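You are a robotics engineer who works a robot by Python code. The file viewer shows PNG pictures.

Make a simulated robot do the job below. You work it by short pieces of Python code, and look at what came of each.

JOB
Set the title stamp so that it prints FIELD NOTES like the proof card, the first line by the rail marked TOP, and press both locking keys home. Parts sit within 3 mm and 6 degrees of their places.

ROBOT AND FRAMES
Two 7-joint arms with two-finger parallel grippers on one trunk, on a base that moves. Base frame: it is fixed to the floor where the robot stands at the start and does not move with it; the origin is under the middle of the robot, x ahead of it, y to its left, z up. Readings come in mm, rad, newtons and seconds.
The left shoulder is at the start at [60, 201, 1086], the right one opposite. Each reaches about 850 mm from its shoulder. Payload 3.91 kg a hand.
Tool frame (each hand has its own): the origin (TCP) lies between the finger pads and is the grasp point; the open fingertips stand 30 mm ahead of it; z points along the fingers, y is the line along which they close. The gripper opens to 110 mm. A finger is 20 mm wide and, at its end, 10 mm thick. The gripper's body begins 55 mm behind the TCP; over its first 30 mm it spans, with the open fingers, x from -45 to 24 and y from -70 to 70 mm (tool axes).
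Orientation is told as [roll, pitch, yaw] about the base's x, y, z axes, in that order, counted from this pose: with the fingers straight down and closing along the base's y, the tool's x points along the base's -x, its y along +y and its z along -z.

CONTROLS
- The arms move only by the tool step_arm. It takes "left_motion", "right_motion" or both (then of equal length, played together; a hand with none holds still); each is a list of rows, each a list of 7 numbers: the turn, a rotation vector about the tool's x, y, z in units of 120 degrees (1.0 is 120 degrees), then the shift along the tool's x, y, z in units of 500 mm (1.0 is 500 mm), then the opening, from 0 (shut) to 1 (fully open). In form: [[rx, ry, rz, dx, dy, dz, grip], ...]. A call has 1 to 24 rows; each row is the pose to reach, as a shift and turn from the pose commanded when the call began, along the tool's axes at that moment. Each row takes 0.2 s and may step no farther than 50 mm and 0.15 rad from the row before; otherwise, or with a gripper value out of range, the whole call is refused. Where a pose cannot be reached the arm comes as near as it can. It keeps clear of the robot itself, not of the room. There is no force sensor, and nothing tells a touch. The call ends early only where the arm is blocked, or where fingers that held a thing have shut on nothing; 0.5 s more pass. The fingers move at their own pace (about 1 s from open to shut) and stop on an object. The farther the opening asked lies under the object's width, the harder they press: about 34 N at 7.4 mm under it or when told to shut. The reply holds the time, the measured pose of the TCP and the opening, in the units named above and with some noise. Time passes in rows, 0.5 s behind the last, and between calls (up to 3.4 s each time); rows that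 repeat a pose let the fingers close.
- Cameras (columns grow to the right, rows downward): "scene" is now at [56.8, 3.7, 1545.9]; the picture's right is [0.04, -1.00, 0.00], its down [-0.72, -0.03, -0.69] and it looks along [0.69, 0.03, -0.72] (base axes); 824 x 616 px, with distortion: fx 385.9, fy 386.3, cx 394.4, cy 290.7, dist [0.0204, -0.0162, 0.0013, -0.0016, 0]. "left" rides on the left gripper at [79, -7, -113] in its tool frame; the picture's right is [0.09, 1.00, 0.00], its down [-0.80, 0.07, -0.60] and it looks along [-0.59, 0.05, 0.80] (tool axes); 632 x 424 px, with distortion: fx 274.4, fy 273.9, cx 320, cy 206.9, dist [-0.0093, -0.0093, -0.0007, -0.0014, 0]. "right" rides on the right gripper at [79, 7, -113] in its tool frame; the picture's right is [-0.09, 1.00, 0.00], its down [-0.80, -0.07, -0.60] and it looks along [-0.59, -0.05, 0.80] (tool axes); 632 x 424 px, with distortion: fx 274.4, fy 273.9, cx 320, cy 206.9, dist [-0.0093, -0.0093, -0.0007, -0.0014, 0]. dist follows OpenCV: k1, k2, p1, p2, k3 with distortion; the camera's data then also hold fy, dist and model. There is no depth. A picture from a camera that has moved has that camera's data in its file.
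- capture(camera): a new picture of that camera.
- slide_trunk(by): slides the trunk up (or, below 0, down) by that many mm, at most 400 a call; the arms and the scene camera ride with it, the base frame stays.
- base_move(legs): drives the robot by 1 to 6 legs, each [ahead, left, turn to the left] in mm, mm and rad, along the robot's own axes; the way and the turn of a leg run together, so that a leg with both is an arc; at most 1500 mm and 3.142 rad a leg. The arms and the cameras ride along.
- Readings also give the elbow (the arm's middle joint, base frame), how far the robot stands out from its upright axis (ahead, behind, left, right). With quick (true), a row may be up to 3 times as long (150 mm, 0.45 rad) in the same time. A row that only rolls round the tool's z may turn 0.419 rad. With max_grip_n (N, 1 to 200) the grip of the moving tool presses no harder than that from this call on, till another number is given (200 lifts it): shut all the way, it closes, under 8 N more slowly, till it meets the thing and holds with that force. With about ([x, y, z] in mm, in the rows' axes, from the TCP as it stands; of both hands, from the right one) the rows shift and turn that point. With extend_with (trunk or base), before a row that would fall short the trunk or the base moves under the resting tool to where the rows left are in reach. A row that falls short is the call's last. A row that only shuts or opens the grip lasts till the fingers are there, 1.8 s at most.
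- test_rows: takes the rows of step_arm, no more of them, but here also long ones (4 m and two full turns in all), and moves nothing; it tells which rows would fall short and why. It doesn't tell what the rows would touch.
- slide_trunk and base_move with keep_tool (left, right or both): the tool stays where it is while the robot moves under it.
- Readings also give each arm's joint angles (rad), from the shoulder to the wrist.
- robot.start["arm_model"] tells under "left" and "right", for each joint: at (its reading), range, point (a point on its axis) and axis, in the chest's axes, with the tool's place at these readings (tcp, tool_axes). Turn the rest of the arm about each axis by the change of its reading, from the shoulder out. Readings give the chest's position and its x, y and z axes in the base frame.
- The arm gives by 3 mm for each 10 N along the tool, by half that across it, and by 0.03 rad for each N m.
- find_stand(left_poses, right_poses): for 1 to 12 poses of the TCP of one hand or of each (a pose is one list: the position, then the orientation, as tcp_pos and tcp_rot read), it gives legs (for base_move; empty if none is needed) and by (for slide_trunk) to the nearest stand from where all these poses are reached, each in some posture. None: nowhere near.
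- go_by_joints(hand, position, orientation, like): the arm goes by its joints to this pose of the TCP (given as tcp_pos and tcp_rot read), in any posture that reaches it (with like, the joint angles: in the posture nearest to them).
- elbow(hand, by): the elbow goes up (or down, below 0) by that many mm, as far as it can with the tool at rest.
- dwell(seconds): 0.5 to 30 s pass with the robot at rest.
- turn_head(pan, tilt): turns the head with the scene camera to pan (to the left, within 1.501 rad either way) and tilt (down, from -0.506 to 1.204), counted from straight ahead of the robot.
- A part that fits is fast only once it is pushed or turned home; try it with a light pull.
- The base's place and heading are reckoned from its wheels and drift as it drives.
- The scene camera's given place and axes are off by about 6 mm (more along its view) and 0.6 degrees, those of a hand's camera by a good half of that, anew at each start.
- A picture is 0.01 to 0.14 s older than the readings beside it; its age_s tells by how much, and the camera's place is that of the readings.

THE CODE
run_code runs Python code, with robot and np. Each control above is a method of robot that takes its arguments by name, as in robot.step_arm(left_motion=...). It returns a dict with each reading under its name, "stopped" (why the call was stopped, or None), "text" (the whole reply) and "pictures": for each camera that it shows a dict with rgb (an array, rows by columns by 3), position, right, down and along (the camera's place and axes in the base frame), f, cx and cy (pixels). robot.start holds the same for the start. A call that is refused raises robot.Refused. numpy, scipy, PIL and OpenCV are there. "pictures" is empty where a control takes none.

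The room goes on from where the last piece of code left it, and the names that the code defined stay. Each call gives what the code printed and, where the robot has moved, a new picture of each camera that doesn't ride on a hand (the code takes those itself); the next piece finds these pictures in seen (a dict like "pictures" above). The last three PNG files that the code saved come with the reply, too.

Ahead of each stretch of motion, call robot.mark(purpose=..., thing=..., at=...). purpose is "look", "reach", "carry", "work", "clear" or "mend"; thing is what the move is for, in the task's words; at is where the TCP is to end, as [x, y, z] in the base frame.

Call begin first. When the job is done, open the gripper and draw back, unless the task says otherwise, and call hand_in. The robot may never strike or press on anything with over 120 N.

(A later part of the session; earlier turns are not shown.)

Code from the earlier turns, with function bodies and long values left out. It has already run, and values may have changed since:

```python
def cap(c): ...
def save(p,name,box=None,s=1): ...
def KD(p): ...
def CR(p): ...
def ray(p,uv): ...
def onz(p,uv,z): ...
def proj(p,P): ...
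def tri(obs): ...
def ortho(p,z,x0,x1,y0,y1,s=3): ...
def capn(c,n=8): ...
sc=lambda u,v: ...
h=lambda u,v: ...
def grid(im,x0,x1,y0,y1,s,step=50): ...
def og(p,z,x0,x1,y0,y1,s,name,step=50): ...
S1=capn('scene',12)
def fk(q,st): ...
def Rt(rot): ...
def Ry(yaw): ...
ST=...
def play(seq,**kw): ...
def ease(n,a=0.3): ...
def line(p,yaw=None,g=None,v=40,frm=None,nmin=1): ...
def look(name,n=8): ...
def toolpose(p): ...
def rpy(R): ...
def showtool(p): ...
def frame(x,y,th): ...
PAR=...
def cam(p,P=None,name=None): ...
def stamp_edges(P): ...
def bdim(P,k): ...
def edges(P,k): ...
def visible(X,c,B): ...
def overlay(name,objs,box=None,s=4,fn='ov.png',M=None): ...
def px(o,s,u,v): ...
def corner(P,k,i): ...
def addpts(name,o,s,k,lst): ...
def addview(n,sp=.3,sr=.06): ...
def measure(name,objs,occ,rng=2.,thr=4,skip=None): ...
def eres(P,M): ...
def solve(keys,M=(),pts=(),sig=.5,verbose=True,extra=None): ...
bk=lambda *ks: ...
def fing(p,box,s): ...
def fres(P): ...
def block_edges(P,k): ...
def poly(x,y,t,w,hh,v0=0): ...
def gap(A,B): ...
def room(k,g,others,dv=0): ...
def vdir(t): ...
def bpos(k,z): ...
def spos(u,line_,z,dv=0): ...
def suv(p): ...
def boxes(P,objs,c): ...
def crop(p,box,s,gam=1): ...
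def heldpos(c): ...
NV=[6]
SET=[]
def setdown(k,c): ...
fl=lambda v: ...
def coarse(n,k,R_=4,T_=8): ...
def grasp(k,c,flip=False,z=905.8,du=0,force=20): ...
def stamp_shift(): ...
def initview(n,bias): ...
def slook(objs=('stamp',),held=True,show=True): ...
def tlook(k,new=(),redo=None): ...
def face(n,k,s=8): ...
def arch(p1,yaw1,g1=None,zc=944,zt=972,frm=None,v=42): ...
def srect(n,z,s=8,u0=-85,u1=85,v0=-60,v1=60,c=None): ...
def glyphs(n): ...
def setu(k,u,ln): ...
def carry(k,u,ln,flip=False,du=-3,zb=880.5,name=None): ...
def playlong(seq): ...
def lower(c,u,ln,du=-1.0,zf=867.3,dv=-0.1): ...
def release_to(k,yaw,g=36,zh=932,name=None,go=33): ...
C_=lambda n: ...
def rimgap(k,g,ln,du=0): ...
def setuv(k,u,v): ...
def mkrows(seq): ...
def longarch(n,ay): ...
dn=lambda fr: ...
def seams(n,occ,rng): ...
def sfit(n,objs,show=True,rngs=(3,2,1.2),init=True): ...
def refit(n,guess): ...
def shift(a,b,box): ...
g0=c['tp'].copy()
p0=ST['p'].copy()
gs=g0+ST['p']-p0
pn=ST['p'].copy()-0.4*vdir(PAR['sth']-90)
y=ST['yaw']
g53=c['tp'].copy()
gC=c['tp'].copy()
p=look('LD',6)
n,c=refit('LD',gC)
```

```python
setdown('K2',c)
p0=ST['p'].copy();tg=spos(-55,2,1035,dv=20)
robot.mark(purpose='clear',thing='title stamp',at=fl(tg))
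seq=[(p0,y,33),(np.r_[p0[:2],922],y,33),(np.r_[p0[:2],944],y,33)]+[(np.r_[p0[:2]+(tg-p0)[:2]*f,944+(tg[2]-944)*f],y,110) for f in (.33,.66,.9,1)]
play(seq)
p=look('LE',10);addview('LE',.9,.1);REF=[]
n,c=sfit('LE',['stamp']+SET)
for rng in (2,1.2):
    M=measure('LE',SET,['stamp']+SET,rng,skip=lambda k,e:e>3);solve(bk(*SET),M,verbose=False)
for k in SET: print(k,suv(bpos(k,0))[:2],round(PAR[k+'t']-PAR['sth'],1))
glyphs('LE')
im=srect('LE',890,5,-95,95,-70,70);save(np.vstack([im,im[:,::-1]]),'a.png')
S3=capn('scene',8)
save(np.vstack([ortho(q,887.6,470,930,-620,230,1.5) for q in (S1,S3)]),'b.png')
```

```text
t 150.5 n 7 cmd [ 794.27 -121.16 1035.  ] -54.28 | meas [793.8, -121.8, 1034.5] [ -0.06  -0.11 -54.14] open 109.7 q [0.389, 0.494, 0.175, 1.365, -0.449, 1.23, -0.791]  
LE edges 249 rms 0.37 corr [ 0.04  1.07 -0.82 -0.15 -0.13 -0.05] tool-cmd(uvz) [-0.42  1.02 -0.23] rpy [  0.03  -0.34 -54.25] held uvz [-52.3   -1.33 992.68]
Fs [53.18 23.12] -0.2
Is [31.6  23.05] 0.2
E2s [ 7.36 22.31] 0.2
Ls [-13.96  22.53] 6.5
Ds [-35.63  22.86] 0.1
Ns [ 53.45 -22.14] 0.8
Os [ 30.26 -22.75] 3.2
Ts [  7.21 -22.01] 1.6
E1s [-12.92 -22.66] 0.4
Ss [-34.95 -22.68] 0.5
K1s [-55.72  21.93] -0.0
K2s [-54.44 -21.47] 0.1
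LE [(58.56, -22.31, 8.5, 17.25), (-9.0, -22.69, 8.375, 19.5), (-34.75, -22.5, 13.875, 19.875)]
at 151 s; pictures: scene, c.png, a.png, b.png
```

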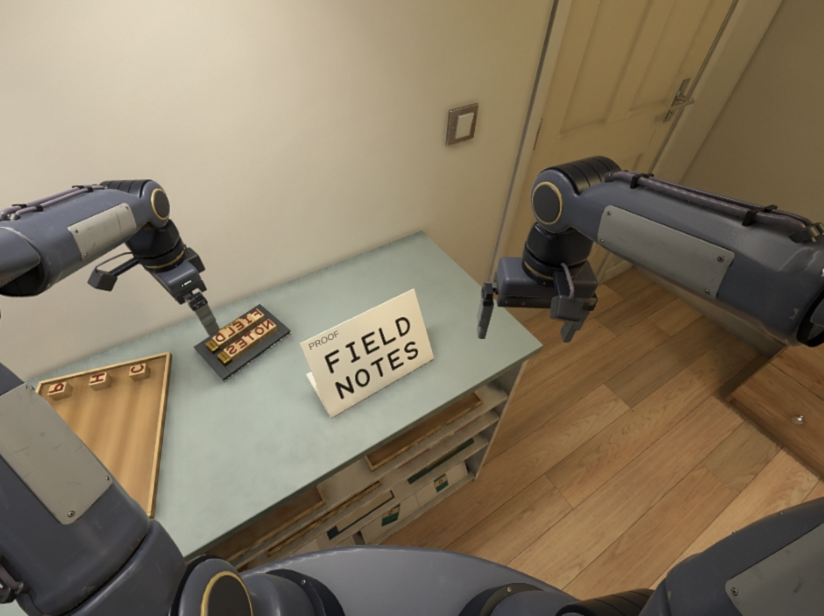

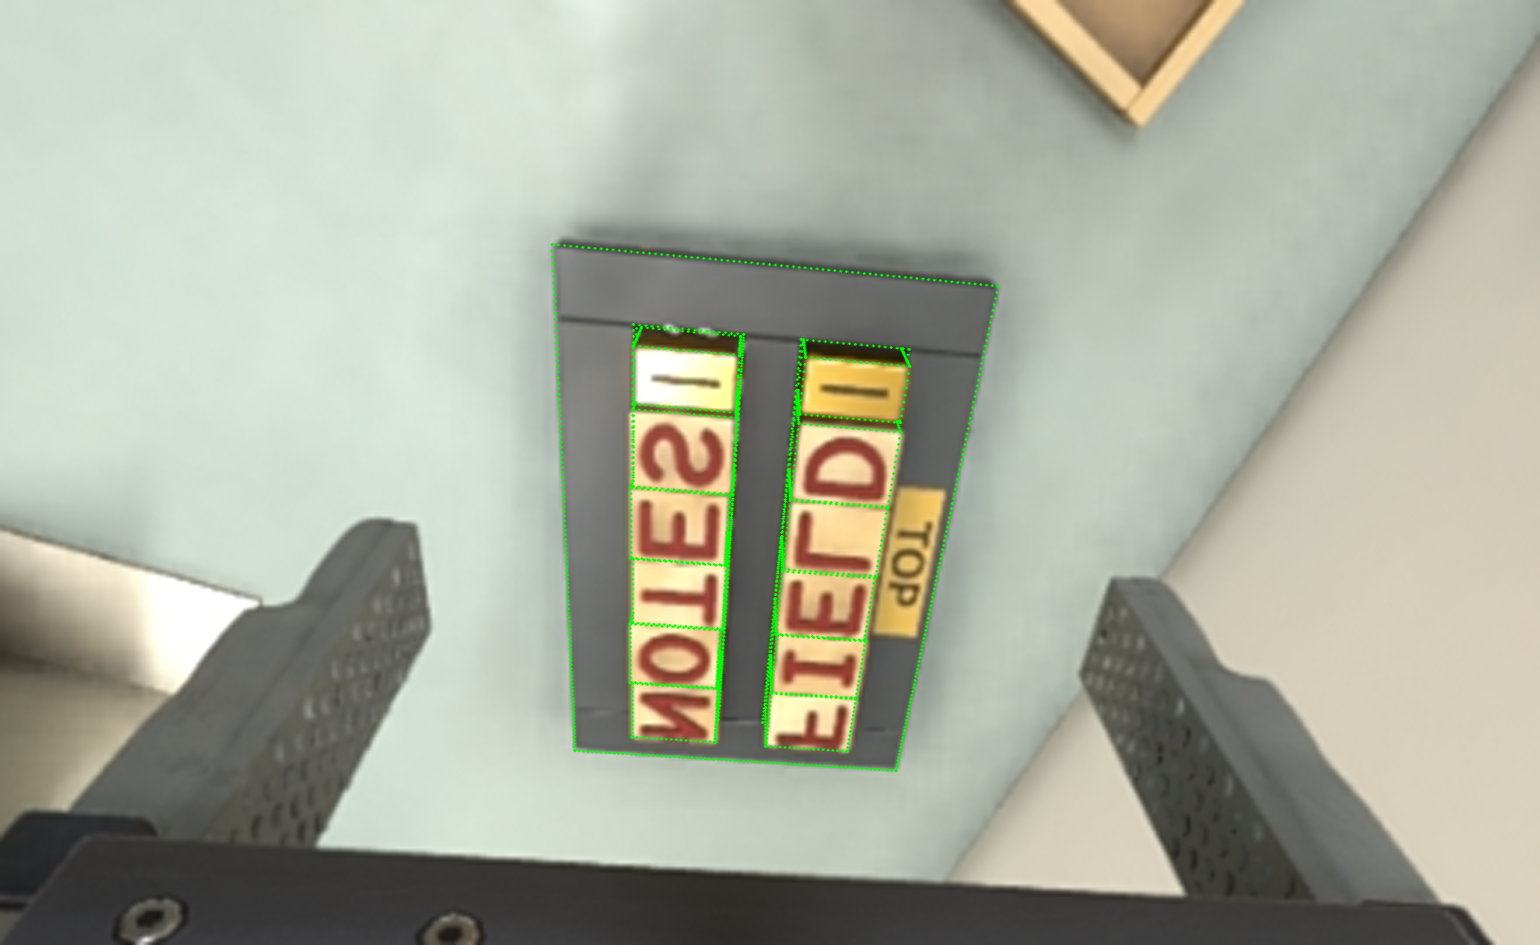

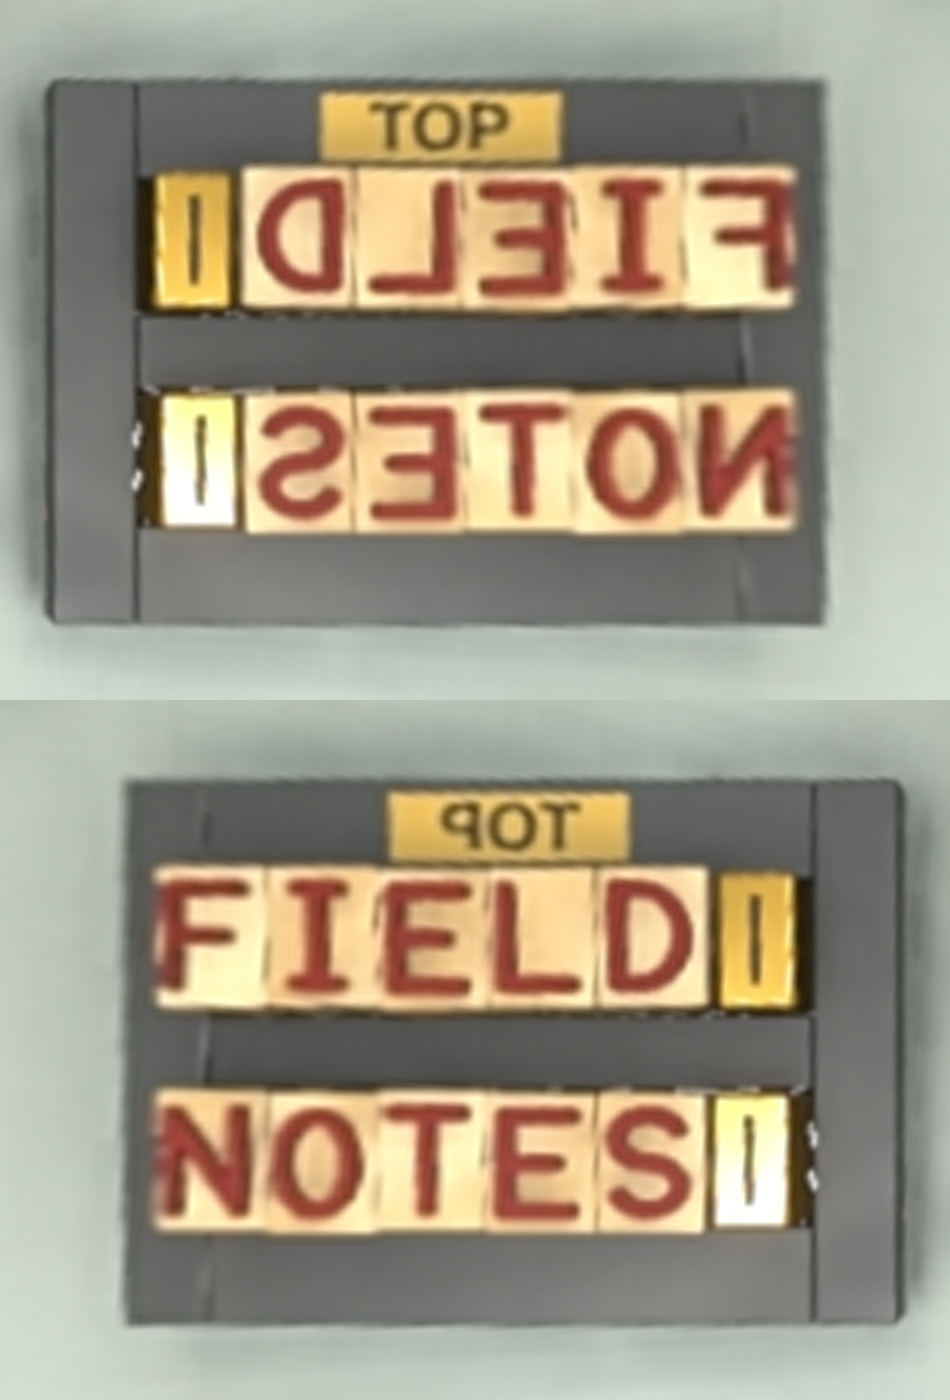

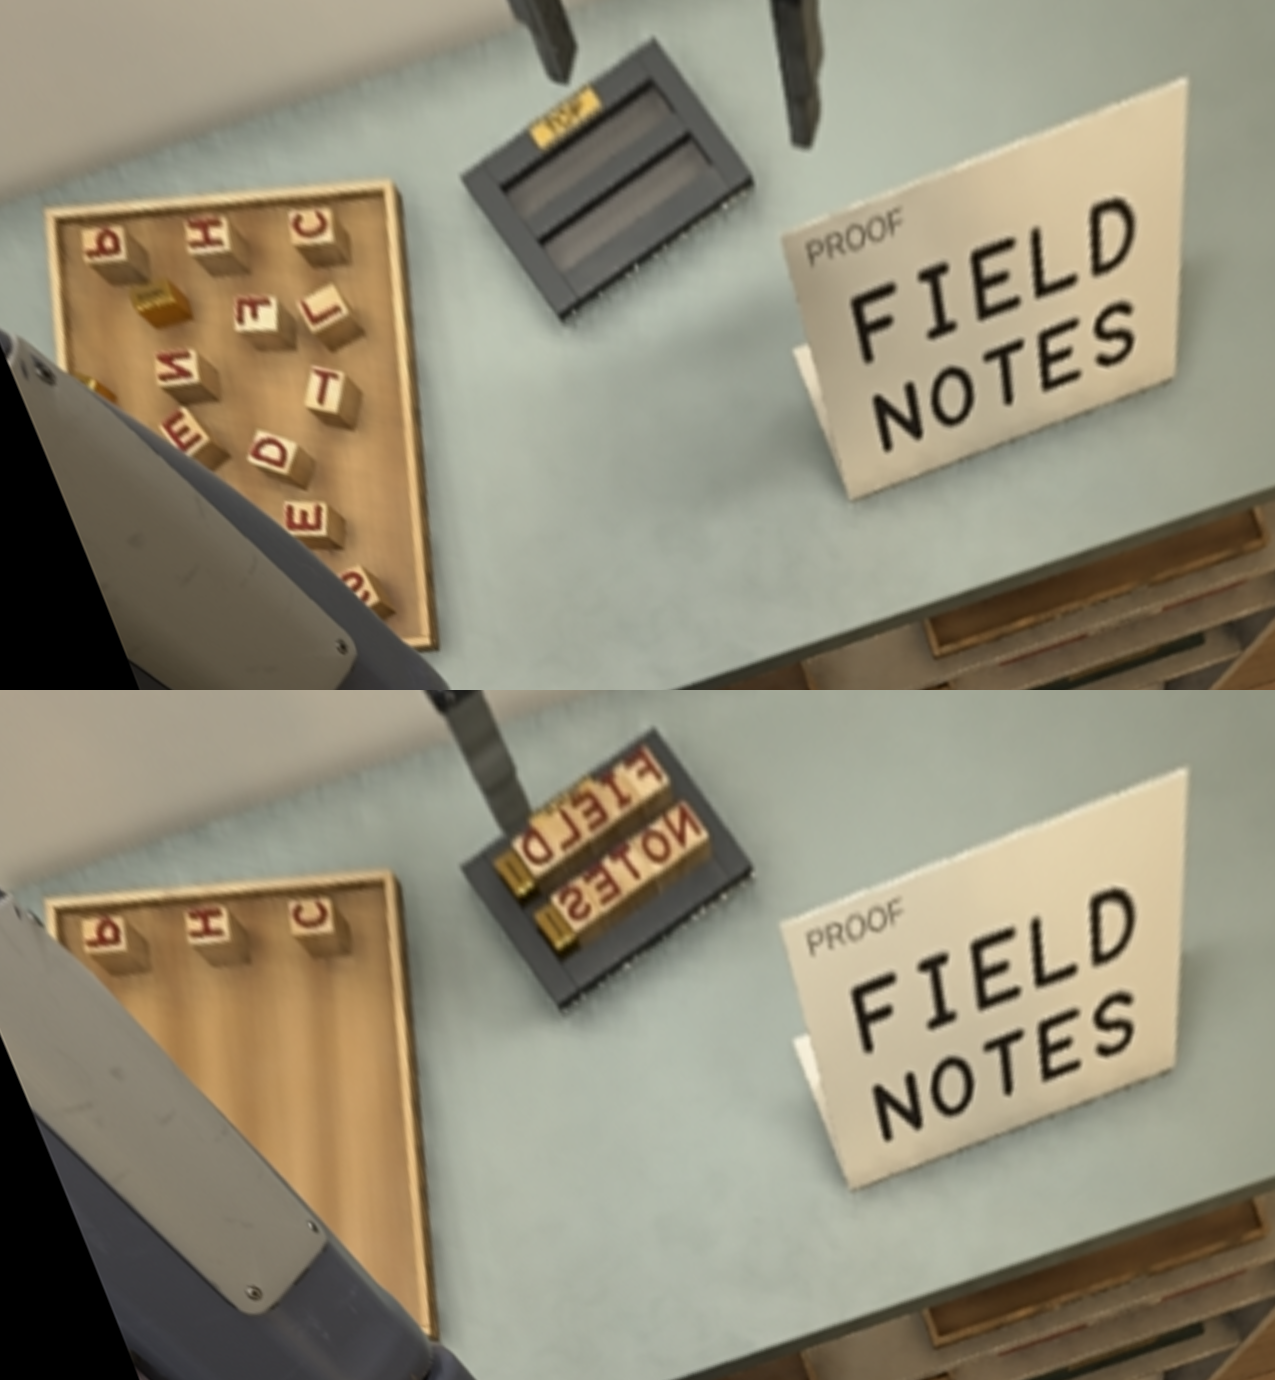

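Request:
hand_in()

```text
Handed in.
```

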